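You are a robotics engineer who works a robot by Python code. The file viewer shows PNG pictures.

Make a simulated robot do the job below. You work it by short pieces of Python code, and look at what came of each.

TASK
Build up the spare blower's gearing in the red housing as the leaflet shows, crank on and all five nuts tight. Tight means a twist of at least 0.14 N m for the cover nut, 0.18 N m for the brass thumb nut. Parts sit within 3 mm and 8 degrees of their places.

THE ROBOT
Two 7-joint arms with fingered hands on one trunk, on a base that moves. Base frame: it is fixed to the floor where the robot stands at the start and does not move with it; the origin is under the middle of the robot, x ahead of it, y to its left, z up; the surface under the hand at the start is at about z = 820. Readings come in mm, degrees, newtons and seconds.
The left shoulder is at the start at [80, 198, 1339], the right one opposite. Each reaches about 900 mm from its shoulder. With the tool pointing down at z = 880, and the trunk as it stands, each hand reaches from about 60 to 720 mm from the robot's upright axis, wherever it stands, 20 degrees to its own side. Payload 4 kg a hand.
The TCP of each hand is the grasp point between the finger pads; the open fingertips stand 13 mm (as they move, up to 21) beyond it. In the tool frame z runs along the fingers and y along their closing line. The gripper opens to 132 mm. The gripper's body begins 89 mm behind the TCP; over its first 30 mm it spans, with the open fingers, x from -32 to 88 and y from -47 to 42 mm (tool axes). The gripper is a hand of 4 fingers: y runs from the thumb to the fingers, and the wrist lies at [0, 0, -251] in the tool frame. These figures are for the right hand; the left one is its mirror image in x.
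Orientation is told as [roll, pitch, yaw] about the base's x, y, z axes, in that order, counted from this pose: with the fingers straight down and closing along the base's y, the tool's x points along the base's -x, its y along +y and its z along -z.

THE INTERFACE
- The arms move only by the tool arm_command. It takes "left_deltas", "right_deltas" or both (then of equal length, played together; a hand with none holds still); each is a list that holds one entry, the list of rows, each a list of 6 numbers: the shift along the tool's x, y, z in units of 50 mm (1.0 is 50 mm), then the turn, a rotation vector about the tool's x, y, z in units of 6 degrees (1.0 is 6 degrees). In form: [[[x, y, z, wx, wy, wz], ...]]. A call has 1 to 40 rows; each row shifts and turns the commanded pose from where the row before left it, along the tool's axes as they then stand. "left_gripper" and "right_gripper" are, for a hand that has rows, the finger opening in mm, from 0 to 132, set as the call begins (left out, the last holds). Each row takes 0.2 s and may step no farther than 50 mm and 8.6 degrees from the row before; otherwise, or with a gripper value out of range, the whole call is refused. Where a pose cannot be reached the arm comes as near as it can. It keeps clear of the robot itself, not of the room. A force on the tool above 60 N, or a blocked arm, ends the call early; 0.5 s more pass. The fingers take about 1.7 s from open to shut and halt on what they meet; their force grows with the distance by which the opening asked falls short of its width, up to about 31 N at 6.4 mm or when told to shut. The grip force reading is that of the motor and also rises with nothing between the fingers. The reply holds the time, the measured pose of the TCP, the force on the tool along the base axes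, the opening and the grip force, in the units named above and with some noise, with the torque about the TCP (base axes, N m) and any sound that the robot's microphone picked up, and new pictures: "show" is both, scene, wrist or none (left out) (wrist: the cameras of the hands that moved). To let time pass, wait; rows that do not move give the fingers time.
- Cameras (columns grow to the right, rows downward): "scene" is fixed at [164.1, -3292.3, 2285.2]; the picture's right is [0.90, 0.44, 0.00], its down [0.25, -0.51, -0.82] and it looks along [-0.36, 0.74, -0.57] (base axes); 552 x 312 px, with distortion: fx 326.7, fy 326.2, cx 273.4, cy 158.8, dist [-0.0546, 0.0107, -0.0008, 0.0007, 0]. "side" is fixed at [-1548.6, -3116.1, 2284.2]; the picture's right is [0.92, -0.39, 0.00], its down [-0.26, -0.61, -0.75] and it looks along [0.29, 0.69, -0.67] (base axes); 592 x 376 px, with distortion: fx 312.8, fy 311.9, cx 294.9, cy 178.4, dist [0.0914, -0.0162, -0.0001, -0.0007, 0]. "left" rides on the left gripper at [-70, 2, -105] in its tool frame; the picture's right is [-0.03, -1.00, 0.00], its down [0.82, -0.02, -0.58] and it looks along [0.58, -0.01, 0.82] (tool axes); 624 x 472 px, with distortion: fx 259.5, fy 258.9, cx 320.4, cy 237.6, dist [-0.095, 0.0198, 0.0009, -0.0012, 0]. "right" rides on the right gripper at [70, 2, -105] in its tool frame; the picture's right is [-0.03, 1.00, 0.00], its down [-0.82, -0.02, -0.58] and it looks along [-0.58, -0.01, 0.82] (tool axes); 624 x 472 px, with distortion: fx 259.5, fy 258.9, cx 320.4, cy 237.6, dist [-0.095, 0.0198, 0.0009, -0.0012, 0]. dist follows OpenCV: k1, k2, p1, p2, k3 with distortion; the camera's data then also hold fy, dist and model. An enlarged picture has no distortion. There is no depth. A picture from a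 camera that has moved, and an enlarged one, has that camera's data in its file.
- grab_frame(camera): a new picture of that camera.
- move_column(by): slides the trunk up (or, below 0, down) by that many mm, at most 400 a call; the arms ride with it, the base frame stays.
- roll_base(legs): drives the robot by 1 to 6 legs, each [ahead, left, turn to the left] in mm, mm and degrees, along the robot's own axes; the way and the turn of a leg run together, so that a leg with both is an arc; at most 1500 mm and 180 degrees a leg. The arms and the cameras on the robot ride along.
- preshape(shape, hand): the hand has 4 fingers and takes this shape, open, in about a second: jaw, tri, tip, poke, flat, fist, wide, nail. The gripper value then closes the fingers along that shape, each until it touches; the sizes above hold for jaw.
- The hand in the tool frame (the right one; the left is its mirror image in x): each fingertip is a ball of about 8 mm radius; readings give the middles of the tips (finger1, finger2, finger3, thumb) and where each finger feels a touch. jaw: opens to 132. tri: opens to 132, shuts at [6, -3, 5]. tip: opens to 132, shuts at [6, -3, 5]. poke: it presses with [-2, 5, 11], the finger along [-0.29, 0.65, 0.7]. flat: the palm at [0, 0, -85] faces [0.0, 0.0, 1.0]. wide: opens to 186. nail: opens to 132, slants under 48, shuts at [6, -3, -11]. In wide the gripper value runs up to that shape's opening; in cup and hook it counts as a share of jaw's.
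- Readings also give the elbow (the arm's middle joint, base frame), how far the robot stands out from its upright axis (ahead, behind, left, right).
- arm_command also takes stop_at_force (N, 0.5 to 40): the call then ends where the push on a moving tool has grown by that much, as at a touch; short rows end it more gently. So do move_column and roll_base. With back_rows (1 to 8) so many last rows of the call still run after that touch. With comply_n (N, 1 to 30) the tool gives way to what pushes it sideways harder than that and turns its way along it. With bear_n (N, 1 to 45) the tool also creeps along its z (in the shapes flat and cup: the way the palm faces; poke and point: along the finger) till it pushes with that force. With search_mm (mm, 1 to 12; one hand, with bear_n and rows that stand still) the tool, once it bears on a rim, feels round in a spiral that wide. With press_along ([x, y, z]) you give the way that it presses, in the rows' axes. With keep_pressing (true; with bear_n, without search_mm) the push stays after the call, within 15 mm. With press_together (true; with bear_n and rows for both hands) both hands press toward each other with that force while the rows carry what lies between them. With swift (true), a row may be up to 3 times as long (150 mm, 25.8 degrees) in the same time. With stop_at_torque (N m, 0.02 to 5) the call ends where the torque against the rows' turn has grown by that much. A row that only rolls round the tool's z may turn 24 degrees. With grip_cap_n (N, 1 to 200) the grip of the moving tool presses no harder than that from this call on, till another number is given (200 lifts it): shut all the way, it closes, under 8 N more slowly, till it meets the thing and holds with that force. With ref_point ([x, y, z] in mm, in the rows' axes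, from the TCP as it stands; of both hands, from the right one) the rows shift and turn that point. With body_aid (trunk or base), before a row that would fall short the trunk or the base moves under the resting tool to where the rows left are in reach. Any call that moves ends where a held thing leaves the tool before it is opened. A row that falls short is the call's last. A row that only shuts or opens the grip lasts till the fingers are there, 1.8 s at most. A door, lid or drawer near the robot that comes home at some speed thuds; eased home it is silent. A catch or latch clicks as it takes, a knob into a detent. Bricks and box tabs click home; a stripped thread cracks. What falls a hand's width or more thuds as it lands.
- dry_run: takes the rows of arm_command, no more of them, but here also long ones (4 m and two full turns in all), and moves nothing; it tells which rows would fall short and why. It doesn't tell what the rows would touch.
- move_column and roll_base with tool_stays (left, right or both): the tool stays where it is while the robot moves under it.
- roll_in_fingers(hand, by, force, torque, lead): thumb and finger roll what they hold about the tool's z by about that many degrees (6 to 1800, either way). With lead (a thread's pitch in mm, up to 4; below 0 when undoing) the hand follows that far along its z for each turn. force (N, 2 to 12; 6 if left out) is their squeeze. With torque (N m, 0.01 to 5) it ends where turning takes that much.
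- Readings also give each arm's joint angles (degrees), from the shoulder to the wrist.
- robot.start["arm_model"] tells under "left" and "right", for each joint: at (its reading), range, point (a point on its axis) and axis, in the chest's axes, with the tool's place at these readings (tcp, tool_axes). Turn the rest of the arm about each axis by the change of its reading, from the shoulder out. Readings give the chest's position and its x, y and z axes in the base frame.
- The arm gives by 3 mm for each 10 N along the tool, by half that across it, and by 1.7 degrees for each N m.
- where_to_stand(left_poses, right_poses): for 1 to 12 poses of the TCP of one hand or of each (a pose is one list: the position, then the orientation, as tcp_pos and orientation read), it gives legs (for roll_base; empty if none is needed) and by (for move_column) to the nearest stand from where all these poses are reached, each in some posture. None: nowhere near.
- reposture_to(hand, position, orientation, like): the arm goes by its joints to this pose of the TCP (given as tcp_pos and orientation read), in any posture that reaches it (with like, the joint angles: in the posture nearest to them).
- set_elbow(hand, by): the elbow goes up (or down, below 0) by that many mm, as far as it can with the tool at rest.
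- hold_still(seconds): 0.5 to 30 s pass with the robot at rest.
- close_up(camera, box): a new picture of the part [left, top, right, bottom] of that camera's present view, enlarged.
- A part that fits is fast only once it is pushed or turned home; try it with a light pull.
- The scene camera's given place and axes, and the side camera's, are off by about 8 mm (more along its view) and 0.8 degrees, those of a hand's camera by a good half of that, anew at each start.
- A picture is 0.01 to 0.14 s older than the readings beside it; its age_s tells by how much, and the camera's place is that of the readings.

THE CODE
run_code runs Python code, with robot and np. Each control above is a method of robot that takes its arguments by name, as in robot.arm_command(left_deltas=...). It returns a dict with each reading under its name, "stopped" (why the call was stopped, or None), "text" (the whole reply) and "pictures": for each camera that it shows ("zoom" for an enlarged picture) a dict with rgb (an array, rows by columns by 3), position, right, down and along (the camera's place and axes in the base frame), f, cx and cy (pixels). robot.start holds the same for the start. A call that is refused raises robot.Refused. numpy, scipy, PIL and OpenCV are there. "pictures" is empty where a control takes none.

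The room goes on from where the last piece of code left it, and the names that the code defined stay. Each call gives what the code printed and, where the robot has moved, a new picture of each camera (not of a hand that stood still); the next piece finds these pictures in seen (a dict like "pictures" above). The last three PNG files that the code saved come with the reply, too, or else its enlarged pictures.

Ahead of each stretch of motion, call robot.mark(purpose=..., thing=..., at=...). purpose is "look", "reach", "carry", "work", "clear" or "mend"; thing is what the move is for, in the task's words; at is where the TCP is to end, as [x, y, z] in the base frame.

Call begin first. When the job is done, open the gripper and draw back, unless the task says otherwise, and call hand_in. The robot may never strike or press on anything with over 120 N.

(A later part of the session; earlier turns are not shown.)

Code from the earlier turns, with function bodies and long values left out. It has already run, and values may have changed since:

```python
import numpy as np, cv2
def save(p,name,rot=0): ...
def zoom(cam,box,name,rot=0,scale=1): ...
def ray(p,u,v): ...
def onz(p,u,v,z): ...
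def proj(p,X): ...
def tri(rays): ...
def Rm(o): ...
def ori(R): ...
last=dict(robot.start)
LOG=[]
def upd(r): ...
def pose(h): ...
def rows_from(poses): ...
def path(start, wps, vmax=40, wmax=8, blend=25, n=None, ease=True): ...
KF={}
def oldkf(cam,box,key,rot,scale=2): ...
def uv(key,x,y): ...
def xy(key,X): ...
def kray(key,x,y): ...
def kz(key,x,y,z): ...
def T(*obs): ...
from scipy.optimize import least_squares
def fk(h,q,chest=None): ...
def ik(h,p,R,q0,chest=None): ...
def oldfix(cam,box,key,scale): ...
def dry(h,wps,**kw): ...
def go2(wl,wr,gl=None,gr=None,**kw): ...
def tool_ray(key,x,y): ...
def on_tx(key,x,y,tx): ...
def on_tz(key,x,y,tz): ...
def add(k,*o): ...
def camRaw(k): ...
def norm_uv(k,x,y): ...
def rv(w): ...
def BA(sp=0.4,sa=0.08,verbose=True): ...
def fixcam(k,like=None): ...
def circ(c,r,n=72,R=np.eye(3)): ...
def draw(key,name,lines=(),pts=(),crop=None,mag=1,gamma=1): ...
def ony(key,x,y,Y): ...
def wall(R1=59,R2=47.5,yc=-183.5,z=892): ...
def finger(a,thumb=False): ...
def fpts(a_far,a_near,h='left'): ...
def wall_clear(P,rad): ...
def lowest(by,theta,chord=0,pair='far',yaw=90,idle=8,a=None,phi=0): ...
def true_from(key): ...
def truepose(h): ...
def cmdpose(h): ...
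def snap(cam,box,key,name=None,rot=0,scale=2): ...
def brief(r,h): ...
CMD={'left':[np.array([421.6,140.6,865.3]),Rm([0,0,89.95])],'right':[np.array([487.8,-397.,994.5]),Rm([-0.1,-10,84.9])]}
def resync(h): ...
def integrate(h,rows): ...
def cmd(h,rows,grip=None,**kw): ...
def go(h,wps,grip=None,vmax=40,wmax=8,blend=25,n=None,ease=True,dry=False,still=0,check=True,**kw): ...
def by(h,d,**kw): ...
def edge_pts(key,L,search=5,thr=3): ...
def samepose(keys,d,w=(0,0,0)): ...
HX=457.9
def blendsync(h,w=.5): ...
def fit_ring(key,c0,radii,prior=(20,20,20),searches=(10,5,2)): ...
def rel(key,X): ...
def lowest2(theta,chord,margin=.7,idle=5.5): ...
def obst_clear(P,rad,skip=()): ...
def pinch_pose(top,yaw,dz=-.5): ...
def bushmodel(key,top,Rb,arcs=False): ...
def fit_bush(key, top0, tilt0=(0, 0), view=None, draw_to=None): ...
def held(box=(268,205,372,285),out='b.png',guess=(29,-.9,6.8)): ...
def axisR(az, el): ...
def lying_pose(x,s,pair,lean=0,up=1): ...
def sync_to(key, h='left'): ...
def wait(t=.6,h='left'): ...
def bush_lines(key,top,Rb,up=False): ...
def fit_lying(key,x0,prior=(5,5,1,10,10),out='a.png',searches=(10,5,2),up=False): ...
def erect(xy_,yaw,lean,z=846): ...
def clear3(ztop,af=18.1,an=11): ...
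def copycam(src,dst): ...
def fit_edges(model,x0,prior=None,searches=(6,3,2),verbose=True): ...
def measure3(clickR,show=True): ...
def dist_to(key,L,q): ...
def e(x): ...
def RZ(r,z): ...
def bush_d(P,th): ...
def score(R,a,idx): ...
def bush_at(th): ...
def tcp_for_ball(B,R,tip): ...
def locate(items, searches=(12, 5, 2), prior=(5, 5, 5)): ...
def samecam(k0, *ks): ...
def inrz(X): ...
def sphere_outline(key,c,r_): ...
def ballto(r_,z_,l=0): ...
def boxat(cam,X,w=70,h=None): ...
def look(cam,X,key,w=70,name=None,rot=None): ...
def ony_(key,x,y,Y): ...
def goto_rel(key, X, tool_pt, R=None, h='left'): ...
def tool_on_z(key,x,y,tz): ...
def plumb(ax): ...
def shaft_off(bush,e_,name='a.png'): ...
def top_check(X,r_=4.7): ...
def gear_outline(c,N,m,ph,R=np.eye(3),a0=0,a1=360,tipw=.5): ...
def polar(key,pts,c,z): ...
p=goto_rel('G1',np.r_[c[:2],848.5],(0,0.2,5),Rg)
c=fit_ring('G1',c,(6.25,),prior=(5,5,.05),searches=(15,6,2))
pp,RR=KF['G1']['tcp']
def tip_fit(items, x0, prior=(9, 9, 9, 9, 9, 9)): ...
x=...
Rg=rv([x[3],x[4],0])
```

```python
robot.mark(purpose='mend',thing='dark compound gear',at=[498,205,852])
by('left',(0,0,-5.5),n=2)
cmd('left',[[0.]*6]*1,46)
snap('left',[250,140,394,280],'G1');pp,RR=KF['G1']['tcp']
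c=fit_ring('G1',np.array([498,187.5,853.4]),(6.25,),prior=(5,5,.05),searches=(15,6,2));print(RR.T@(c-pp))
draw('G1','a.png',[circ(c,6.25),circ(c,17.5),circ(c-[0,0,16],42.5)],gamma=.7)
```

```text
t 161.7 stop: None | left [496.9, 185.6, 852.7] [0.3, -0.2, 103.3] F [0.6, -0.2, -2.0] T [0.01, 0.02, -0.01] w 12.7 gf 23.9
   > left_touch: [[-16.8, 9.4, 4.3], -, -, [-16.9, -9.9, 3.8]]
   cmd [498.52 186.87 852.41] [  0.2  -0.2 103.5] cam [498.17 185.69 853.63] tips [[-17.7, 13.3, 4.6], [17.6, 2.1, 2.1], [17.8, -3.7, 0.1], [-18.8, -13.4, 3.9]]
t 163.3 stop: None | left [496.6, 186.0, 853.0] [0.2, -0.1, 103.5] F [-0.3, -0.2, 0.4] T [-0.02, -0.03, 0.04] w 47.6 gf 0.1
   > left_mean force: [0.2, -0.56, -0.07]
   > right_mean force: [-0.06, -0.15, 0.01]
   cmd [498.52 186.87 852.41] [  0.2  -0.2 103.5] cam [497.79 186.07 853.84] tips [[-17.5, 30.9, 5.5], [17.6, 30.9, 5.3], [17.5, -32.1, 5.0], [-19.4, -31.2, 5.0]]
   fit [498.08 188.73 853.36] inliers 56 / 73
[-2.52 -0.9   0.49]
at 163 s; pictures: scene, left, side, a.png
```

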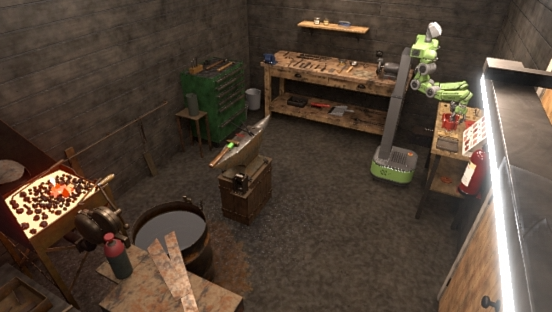

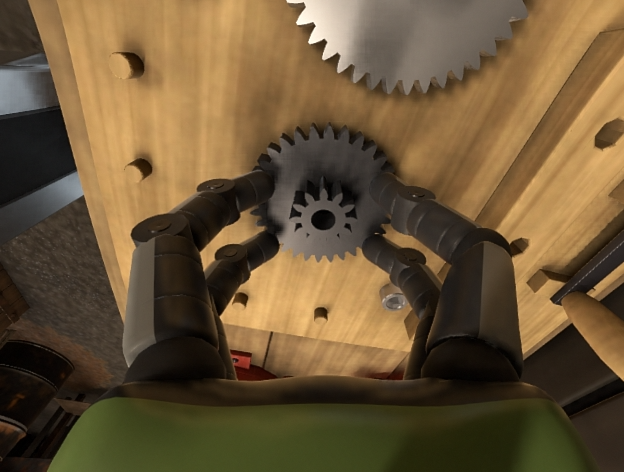

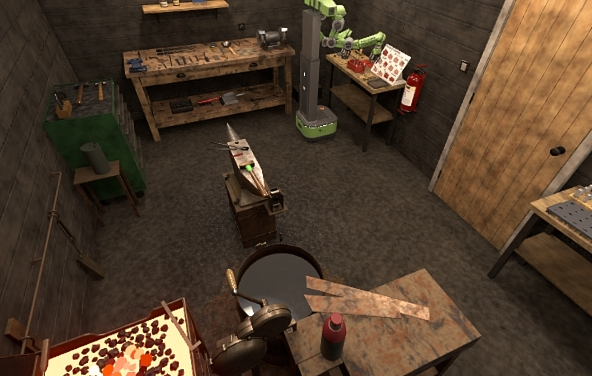

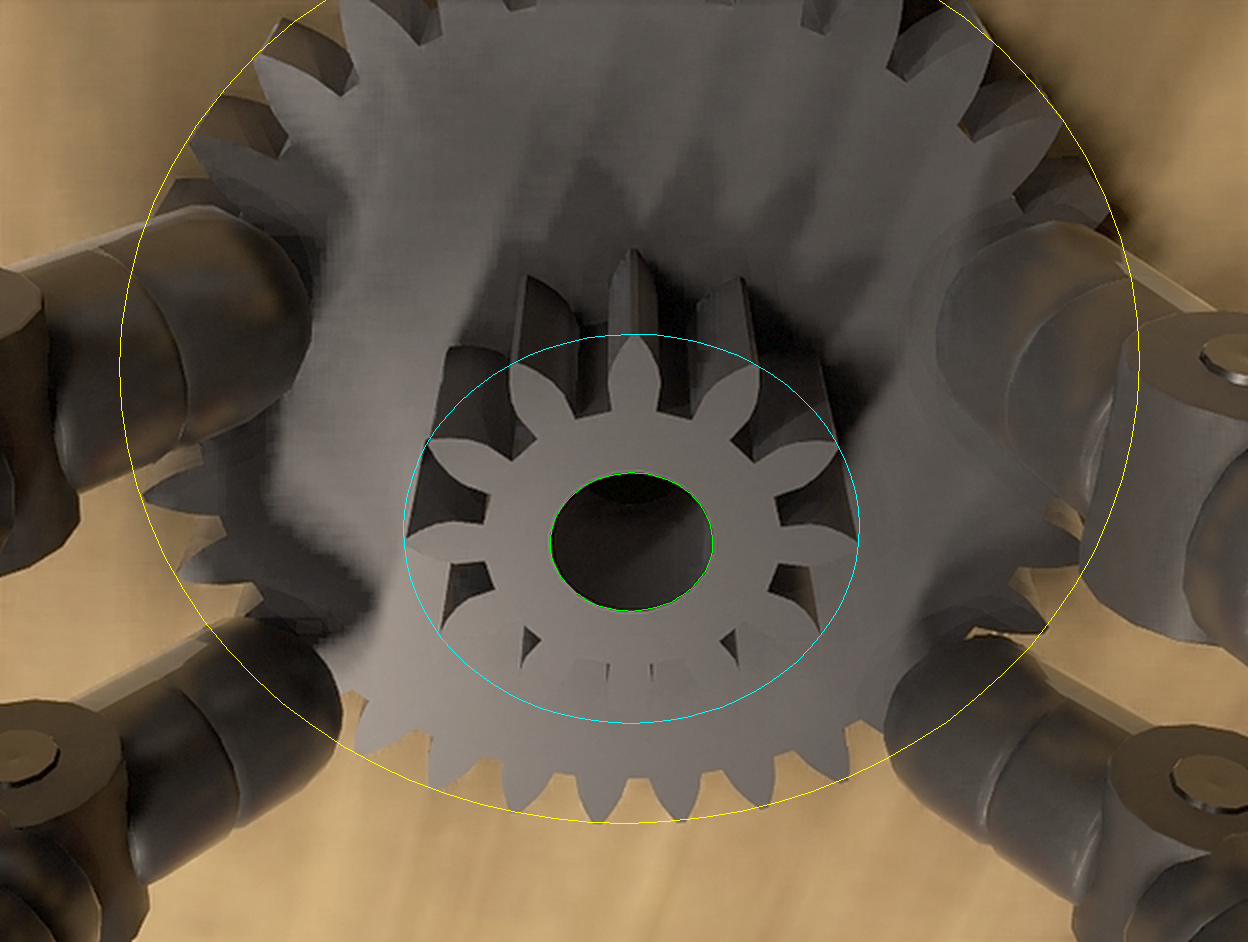

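```python
polar('G1',[(636,335),(406,540),(858,541),(512,364),(757,366)],c,853.4)
polar('G1',[(597,822),(682,821),(516,812),(143,497)],c,837.5)
Rg=Rm([0,5,88.8])
p=goto_rel('G1',np.r_[c[:2],847.6],(18,0,5),Rg);print(p)
c0=CMD['left'][0].copy()
go('left',[(c0+[0,0,4],None),(p+[0,0,3],Rg),(p,Rg)],vmax=9,wmax=5,blend=2,still=2)
snap('left',[250,180,394,300],'G1');pp,RR=KF['G1']['tcp']
c=fit_ring('G1',c,(6.25,),prior=(5,5,.05),searches=(15,6,2));print(RR.T@(c-pp),RR.T@(c-[0,0,6]-pp))
draw('G1','a.png',[circ(c,6.25),circ(c,17.5),circ(c-[0,0,16],42.5)],gamma=.7)
look('right',(498,187,845),'S4',55,'b.png');
```

```text
17.4 104.0 | 17.3 -166.6 | 17.4 15.5 | 17.5 134.4 | 17.5 74.0 | 
42.3 -79.3 | 42.5 -67.9 | 42.3 -90.3 | 42.2 -158.4 | 
[499.19 207.89 849.58]
t 165.0 stop: None | left [498.4, 206.8, 850.5] [-0.1, 5.3, 88.9] F [-0.7, -0.3, 3.5] T [-0.07, 0.11, -0.02] w 47.6 gf 0.1
   > left_mean force: [-0.67, -0.55, 3.24]
   > left_touch: [-, [14.1, 31.0, 15.0], -, -]
   > right_mean force: [-0.61, 0.1, 0.13]
   cmd [499.19 207.89 849.58] [ 0.   5.  88.8] cam [500.61 206.11 850.23] tips [[-17.5, 30.9, 5.5], [17.6, 30.9, 5.3], [17.5, -32.1, 5.0], [-19.4, -31.2, 5.0]]
   fit [498.86 188.09 853.32] inliers 35 / 73
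[18.24  1.42 -1.48] [17.71  1.44  4.5 ]
at 165 s; pictures: scene, left, side, a.png, b.png
```

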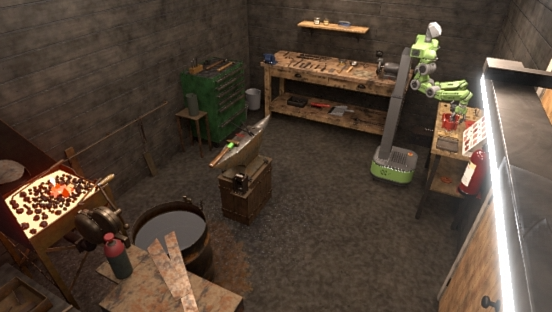

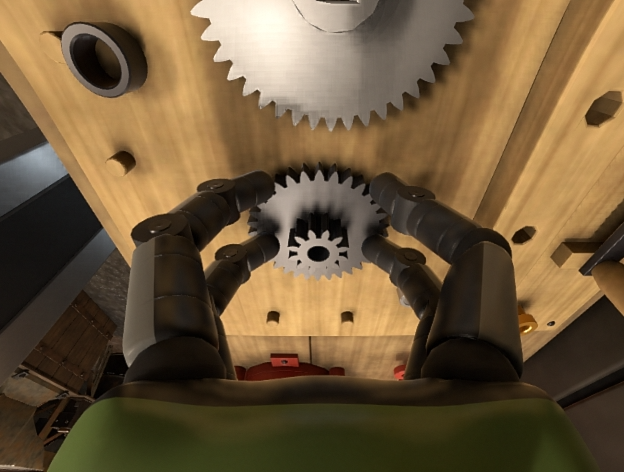

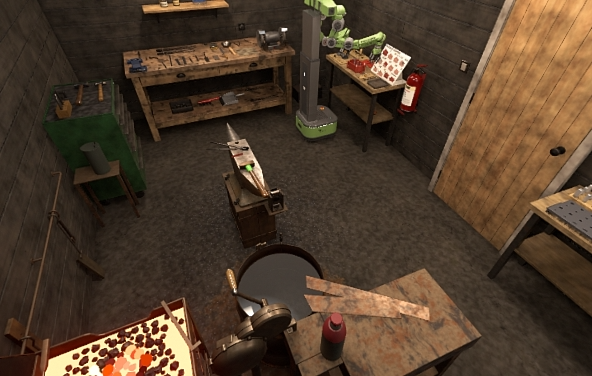

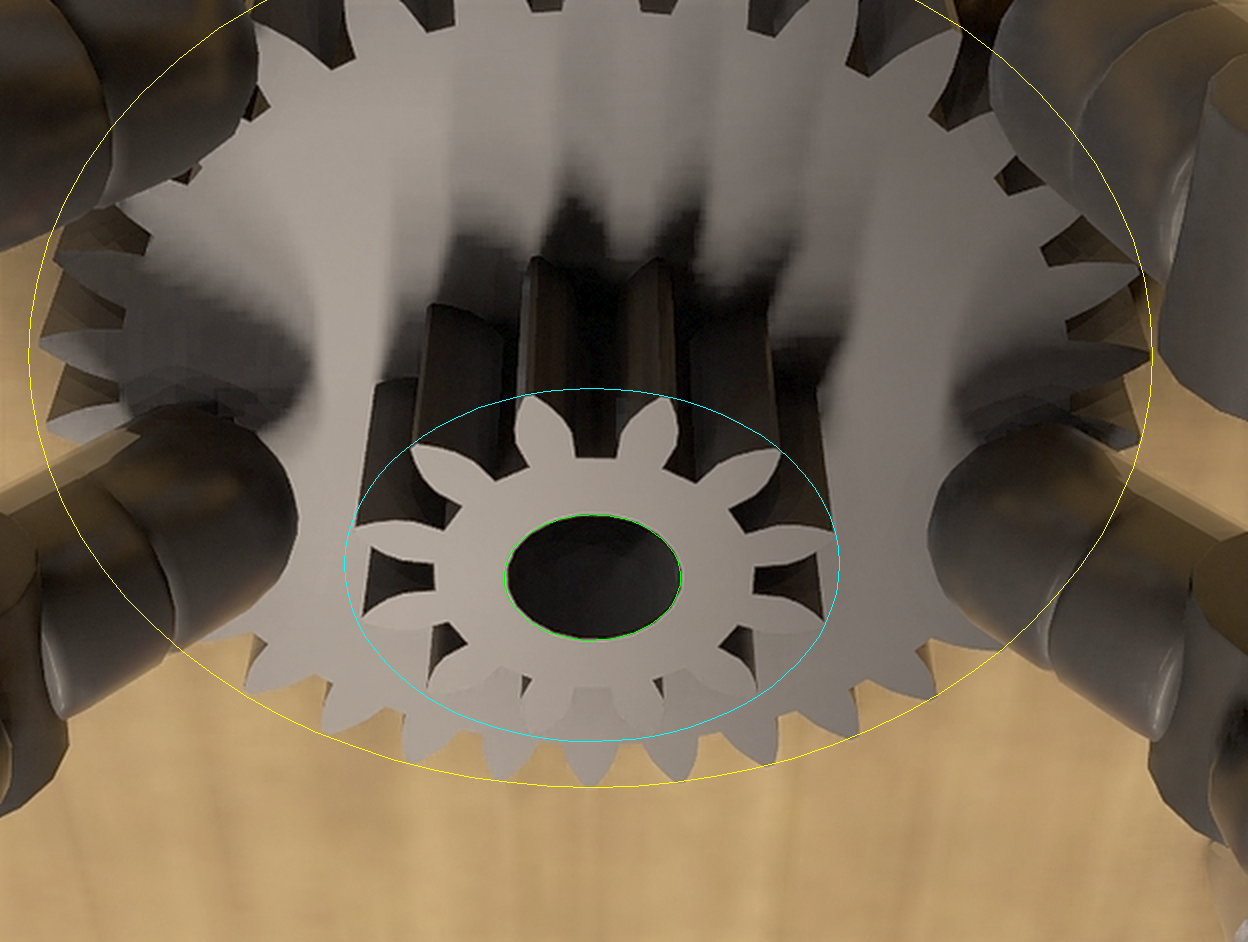

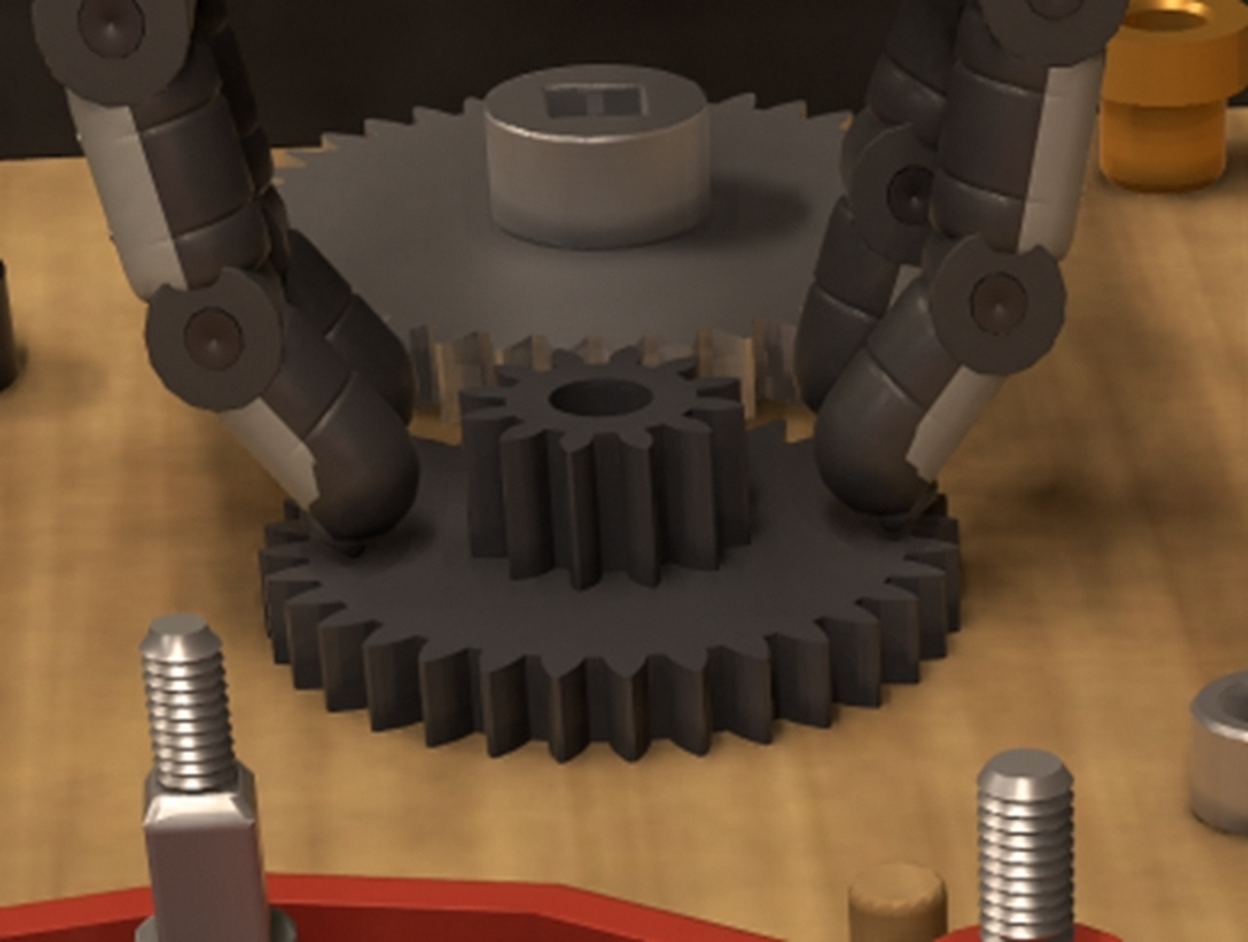

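```python
cmd('left',[[0,1.8/50,0,0,0,0]]+[[0.]*6]*6,0,grip_cap_n=28)
robot.mark(purpose='carry',thing='dark compound gear',at=[458,-140,877])
by('left',(0,0,18),vmax=6,still=3)
look('right',(498,187,855),'S4',55,'b.png');
snap('left',[250,150,394,300],'G1','a.png');
```

```text
t 166.9 stop: None | left [497.5, 207.3, 851.1] [-0.2, 5.0, 88.9] F [-0.7, 0.8, 3.6] T [0.11, 0.07, -0.04] w 34.0 gf 28.7
   > left_mean force: [-0.69, 0.56, 3.13]
   > left_touch: [[-17.3, 21.5, 12.0], [19.0, 15.3, 4.0], [18.5, -17.0, 3.7], [-17.0, -25.8, 12.6]]
   > right_mean force: [-0.07, -0.05, -0.05]
   cmd [497.39 207.93 849.58] [ 0.   5.  88.8] cam [497.35 207.43 851.  ] tips [[-18.3, 22.9, 3.9], [17.9, 18.3, 4.1], [17.9, -21.4, 3.8], [-19.3, -23.1, 4.0]]
t 169.3 stop: None | left [496.8, 205.4, 867.6] [-0.1, 4.9, 88.9] F [-0.4, 1.3, -3.4] T [0.07, 0.0, -0.01] w 34.0 gf 28.2
   > left_mean force: [-0.28, -0.06, -3.94]
   > left_touch: [[-17.7, 22.0, 13.3], [18.7, 14.6, 4.5], [17.7, -17.1, 4.1], [-16.4, -26.1, 11.8]]
   > right_mean force: [0.09, 0.13, -0.02]
   cmd [497.39 207.93 867.58] [ 0.   5.  88.8] cam [497.09 206.42 867.53] tips [[-18.3, 22.9, 3.9], [18.0, 18.0, 4.1], [17.9, -21.4, 3.8], [-19.3, -23.1, 4.0]]
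at 169 s; pictures: scene, left, side, b.png, a.png
```

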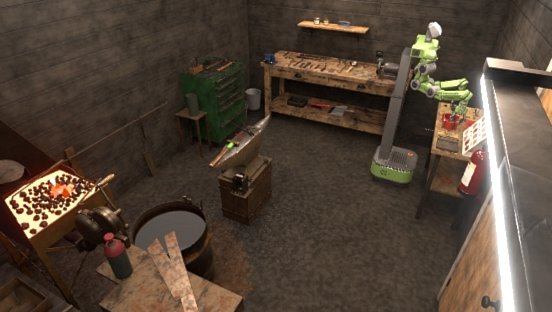

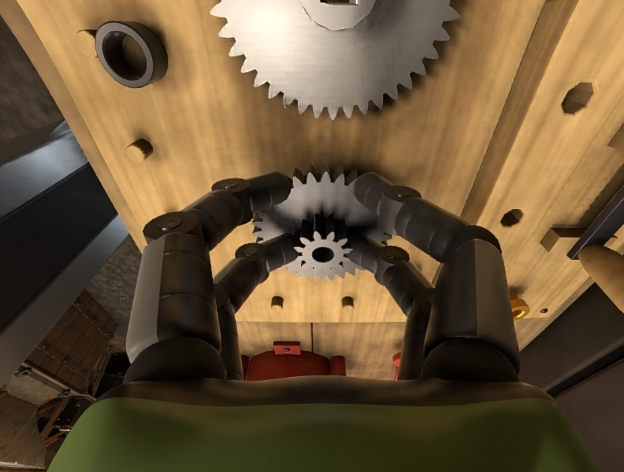

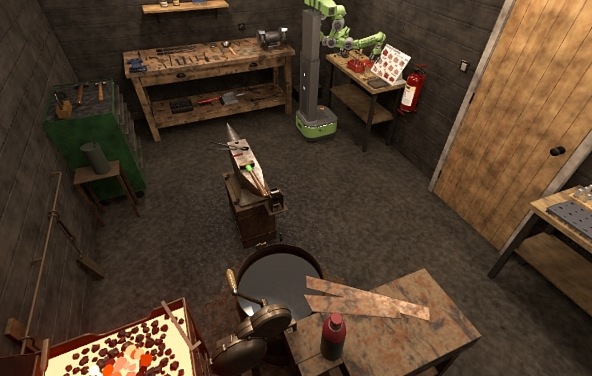

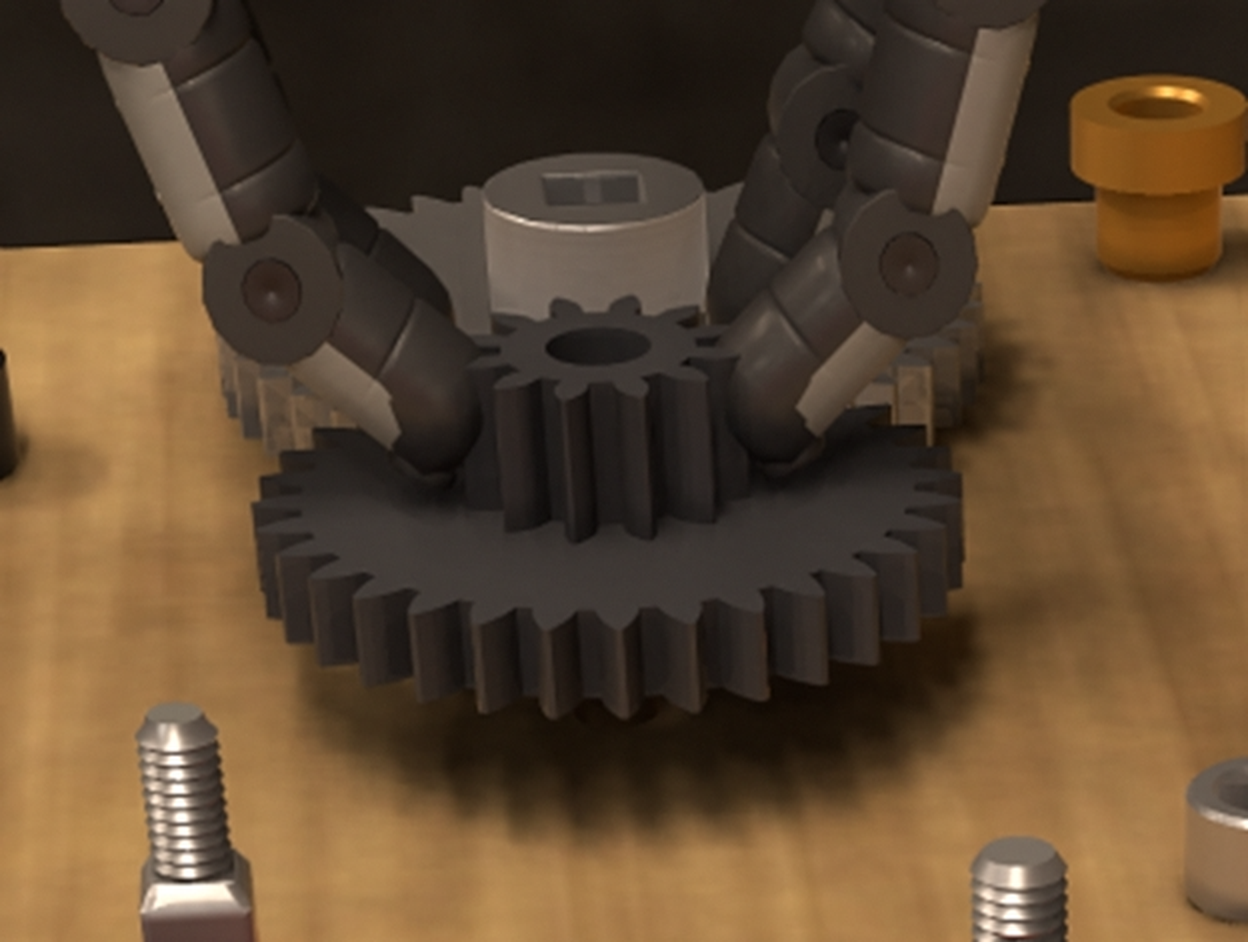

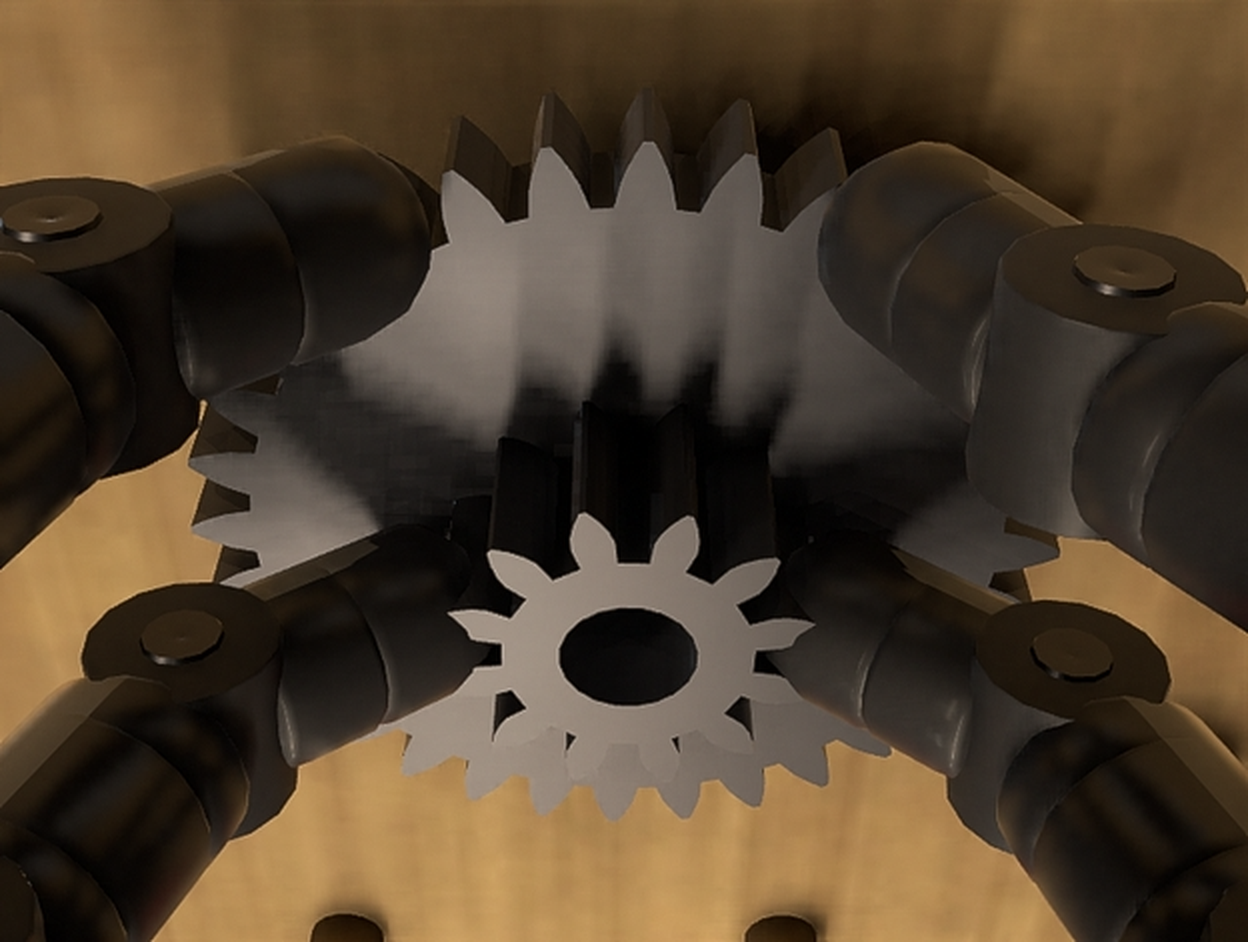

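```python
pp,RR=KF['G1']['tcp']
PIN=[(583,514),(692,517),(490,551),(778,561),(449,612),(815,623),(495,743),(570,780)]
DISC=[(648,143),(545,148),(752,154),(449,171),(190,459),(192,528),(1059,553),(614,821),(544,815),(687,819),(472,799),(758,807),(404,773),(827,786),(889,754)]
x=tip_fit([('G1',PIN,17.4,12,15,0),('G1',DISC,42.3,32,0,-15.8)],np.r_[pp+RR@[18,-1,-1.5],0,0,-1])
Rg=rv([x[3],x[4],0])@rv([0,0,x[5]]);gt=RR.T@(x[:3]-pp);Rgt=RR.T@Rg;print('in tool',gt)
draw('G1','a.png',[circ(x[:3],6.25,R=Rg),circ(x[:3],17.4,R=Rg),circ(x[:3]-Rg@[0,0,15.8],42.3,R=Rg),circ(x[:3]-Rg@[0,0,25.6],42.3,R=Rg)],gamma=.6)
draw('S4','b.png',[circ(x[:3],17.4,R=Rg),circ(x[:3]-Rg@[0,0,15.8],42.3,R=Rg),circ(x[:3]-Rg@[0,0,25.6],42.3,R=Rg)],gamma=.6)
look('right',(HX,-158,912),'S6',100,'c.png');
```

```text
fit [498.04 186.95 869.49   0.27  -0.66  -1.63] rms px 2.3
in tool [19.55 -1.28 -0.33]
at 169 s; pictures: a.png, b.png, c.png
```

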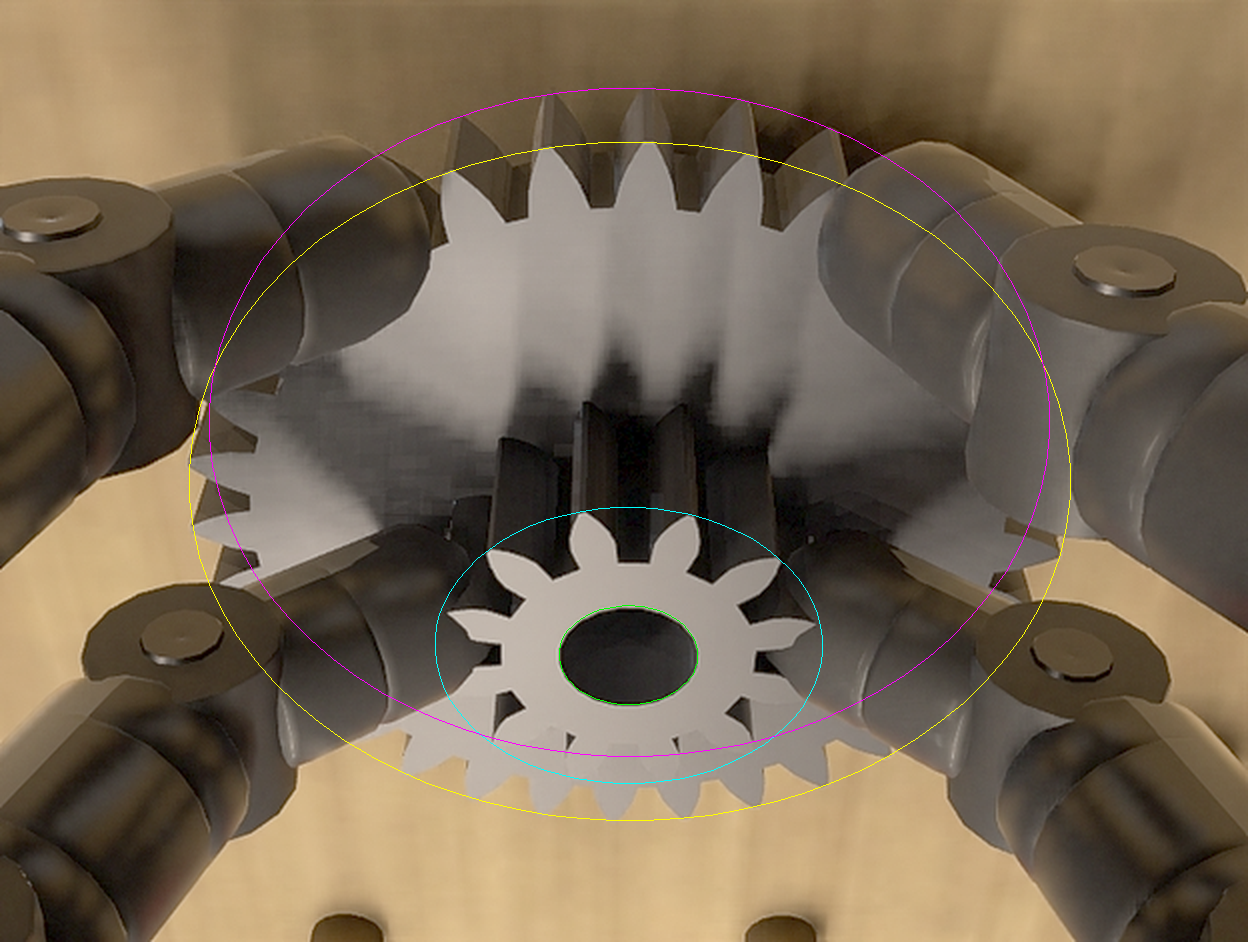

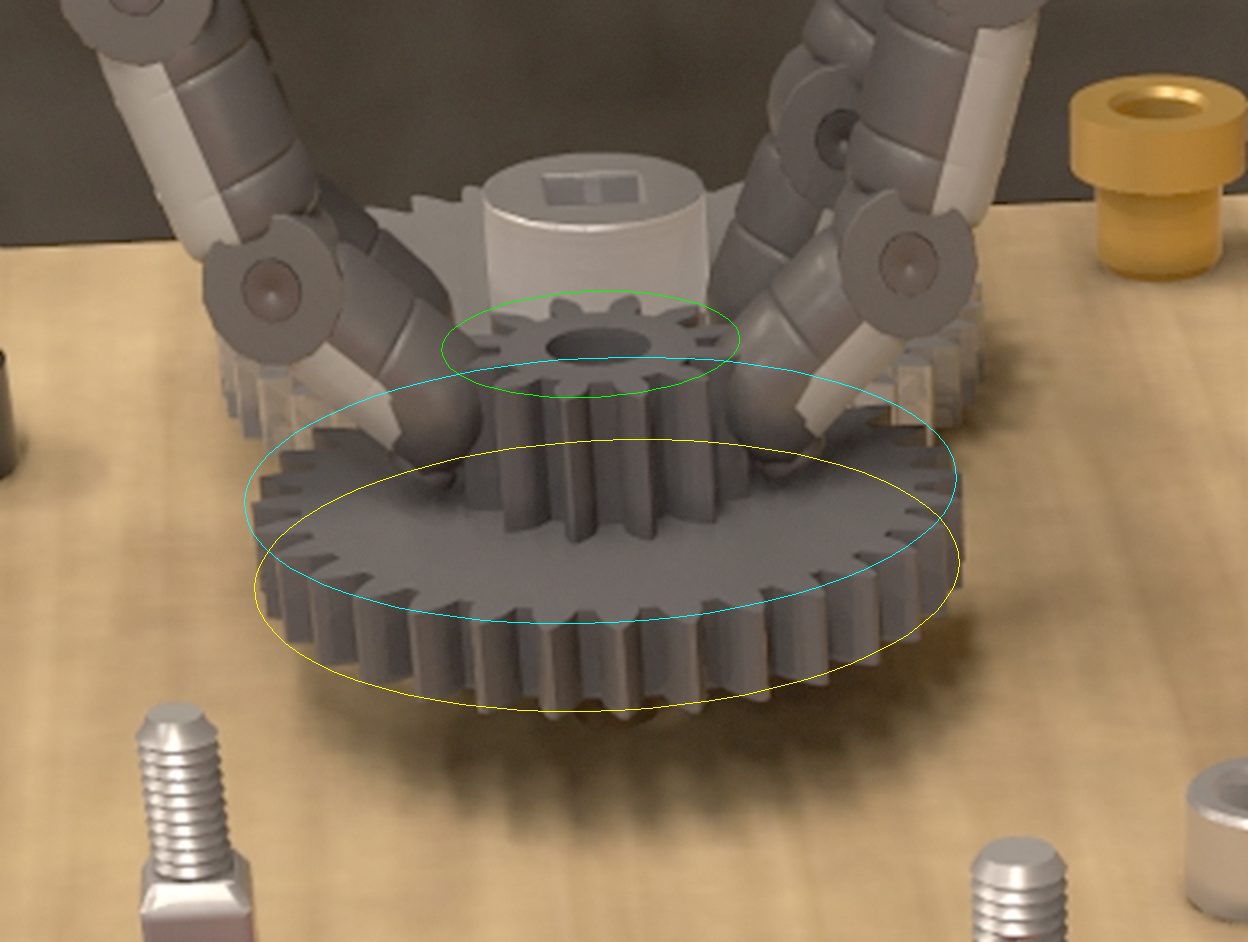

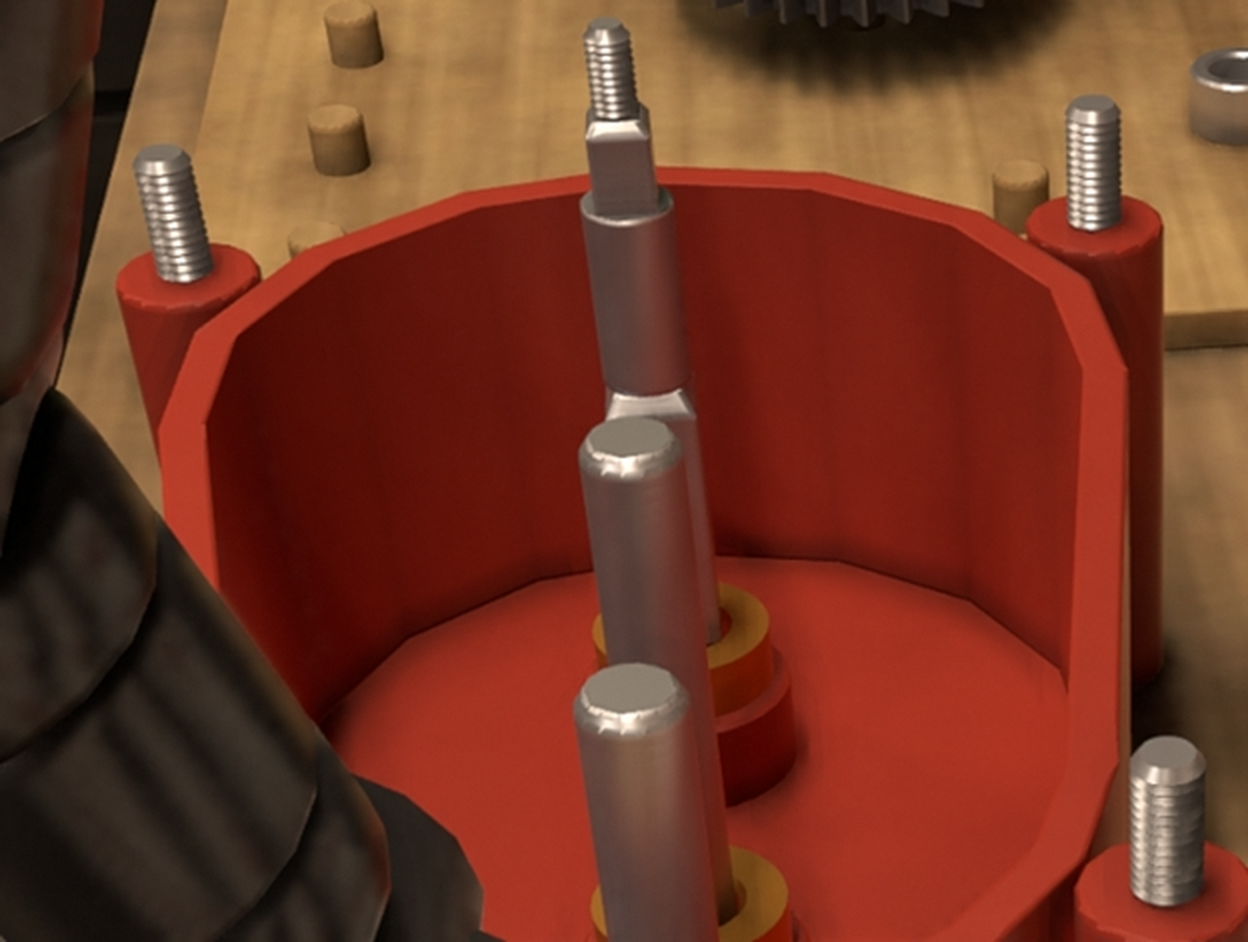

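```python
Rgear=np.eye(3)@Rgt.T;print(ori(Rgear));gb=gt+Rgt@[0,0,-25.6]
def gear_tcp(B,R=None): R=Rgear if R is None else R;return np.array(B,float)-R@gb
go('left',[(gear_tcp((498,180,900)),None),(gear_tcp((490,90,948)),Rgear),(gear_tcp((478,-20,952)),None)],vmax=30,blend=25,still=2)
r=robot.grab_frame(camera='left');print(ori(pose('left')[1]))
look('left',(HX,-170,900),'H1',110,'a.png');
```

```text
[ 0.64  5.06 90.72]
t 170.6 stop: stopped in row 5 (left hand): the held thing left the tool; the commanded pose is now the measured one | left [496.9, 189.6, 923.5] [-0.4, 4.8, 88.8] F [-0.2, 0.3, 0.5] T [0.01, 0.02, -0.03] w 12.6 gf 28.5
   > stopped in row 5 (left hand): the held thing left the tool; the commanded pose is now the measured one
   resynced
   cmd [496.92 189.55 922.92] [-0.4  4.8 88.8] cam [496.96 189.44 921.56] tips [[-17.8, 2.2, -1.2], [18.1, 3.6, 1.7], [18.3, -4.5, 0.8], [-18.7, -7.1, 0.9]]
[-0.4  4.8 88.8]
at 171 s; pictures: scene, left, side, a.png
```

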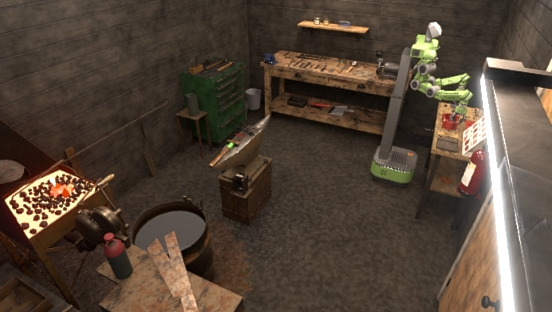

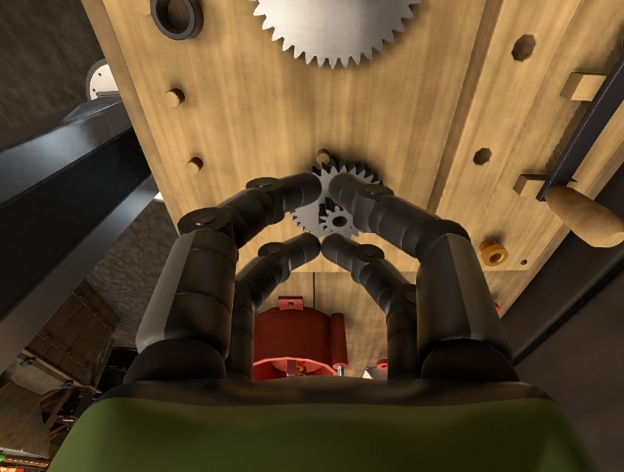

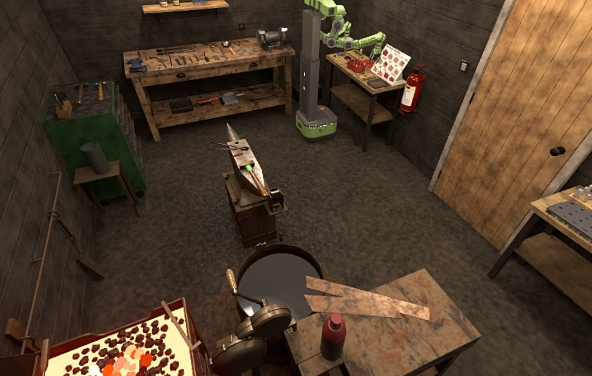

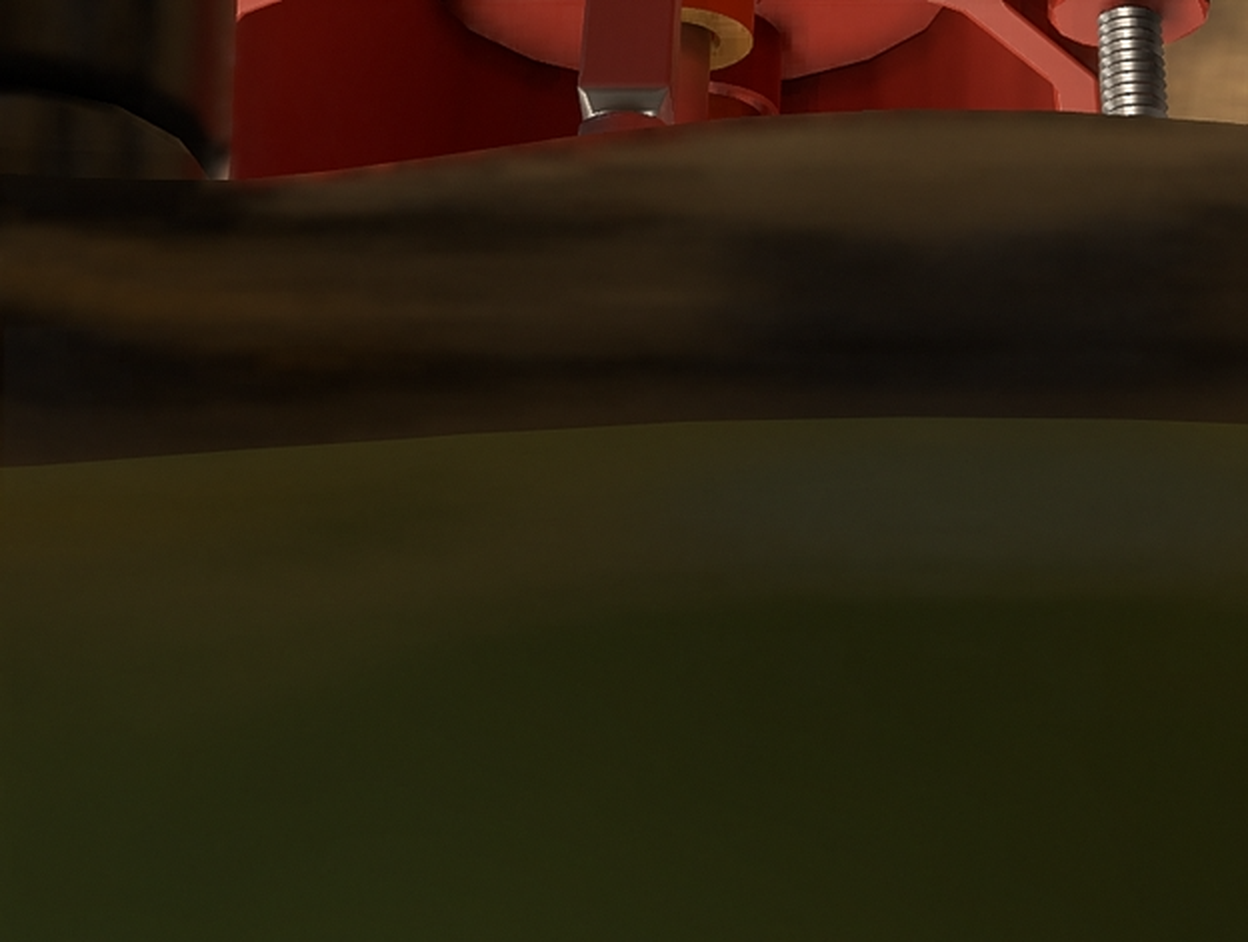

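```python
snap('left',[270,140,400,260],'G1','a.png')
look('right',(510,150,845),'S4',70,'b.png');print(last['text'] if isinstance(last,dict) and 'text' in last else type(last))
```

```text
t: 170.6
left_tcp_pos: [496.9, 189.6, 923.5]
left_orientation: [-0.4, 4.8, 88.8]
left_wrist_force: [-0.2, 0.3, 0.5]
left_ft_torque: [0.01, 0.02, -0.03]
left_width: 12.6
left_finger_force: 28.5
left_shape: tip
left_fingertips: [[-17.8, 2.2, -1.2], [18.1, 3.6, 1.7], [18.3, -4.5, 0.8], [-18.7, -7.1, 0.9]]
left_joint angles: [2.2, -26.1, 67.0, 72.4, 124.6, 148.7, -61.9]
left_elbow: [199.9, 200.1, 1086.3]
right_tcp_pos: [486.9, -397.3, 994.1]
right_orientation: [-0.1, -10.0, 84.9]
right_wrist_force: [-0.2, 0.3, -0.9]
right_ft_torque: [-0.03, 0.04, 0.03]
right_width: 25.1
right_finger_force: 0.1
right_shape: jaw
right_fingertips: [[17.7, 21.2, 5.6], [-18.0, 21.3, 6.3], [-18.2, -20.0, 6.0], [18.2, -20.6, 4.7]]
right_joint angles: [35.1, -16.1, 90.0, 37.3, 123.1, 155.6, -92.7]
right_elbow: [238.4, -270.8, 1166.4]
left joints allow a turn about the tool's z of: [120.0, -240.0]
trunk travel left (down, up): [-749.0, 91.0]
robot x, y, heading: [55.2, -0.3, -0.2]
stands out: [500.0, 275.0, 295.0, 513.0]
chest position: [57.6, -1.0, 1339.9]
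chest axes: [[1.0, 0.0, -0.0021], [0.0, 1.0, 0.0001], [0.0021, -0.0001, 1.0]]
stopped in row 5 (left hand): the held thing left the tool; the commanded pose is now the measured one
at 171 s; pictures: a.png, b.png
```

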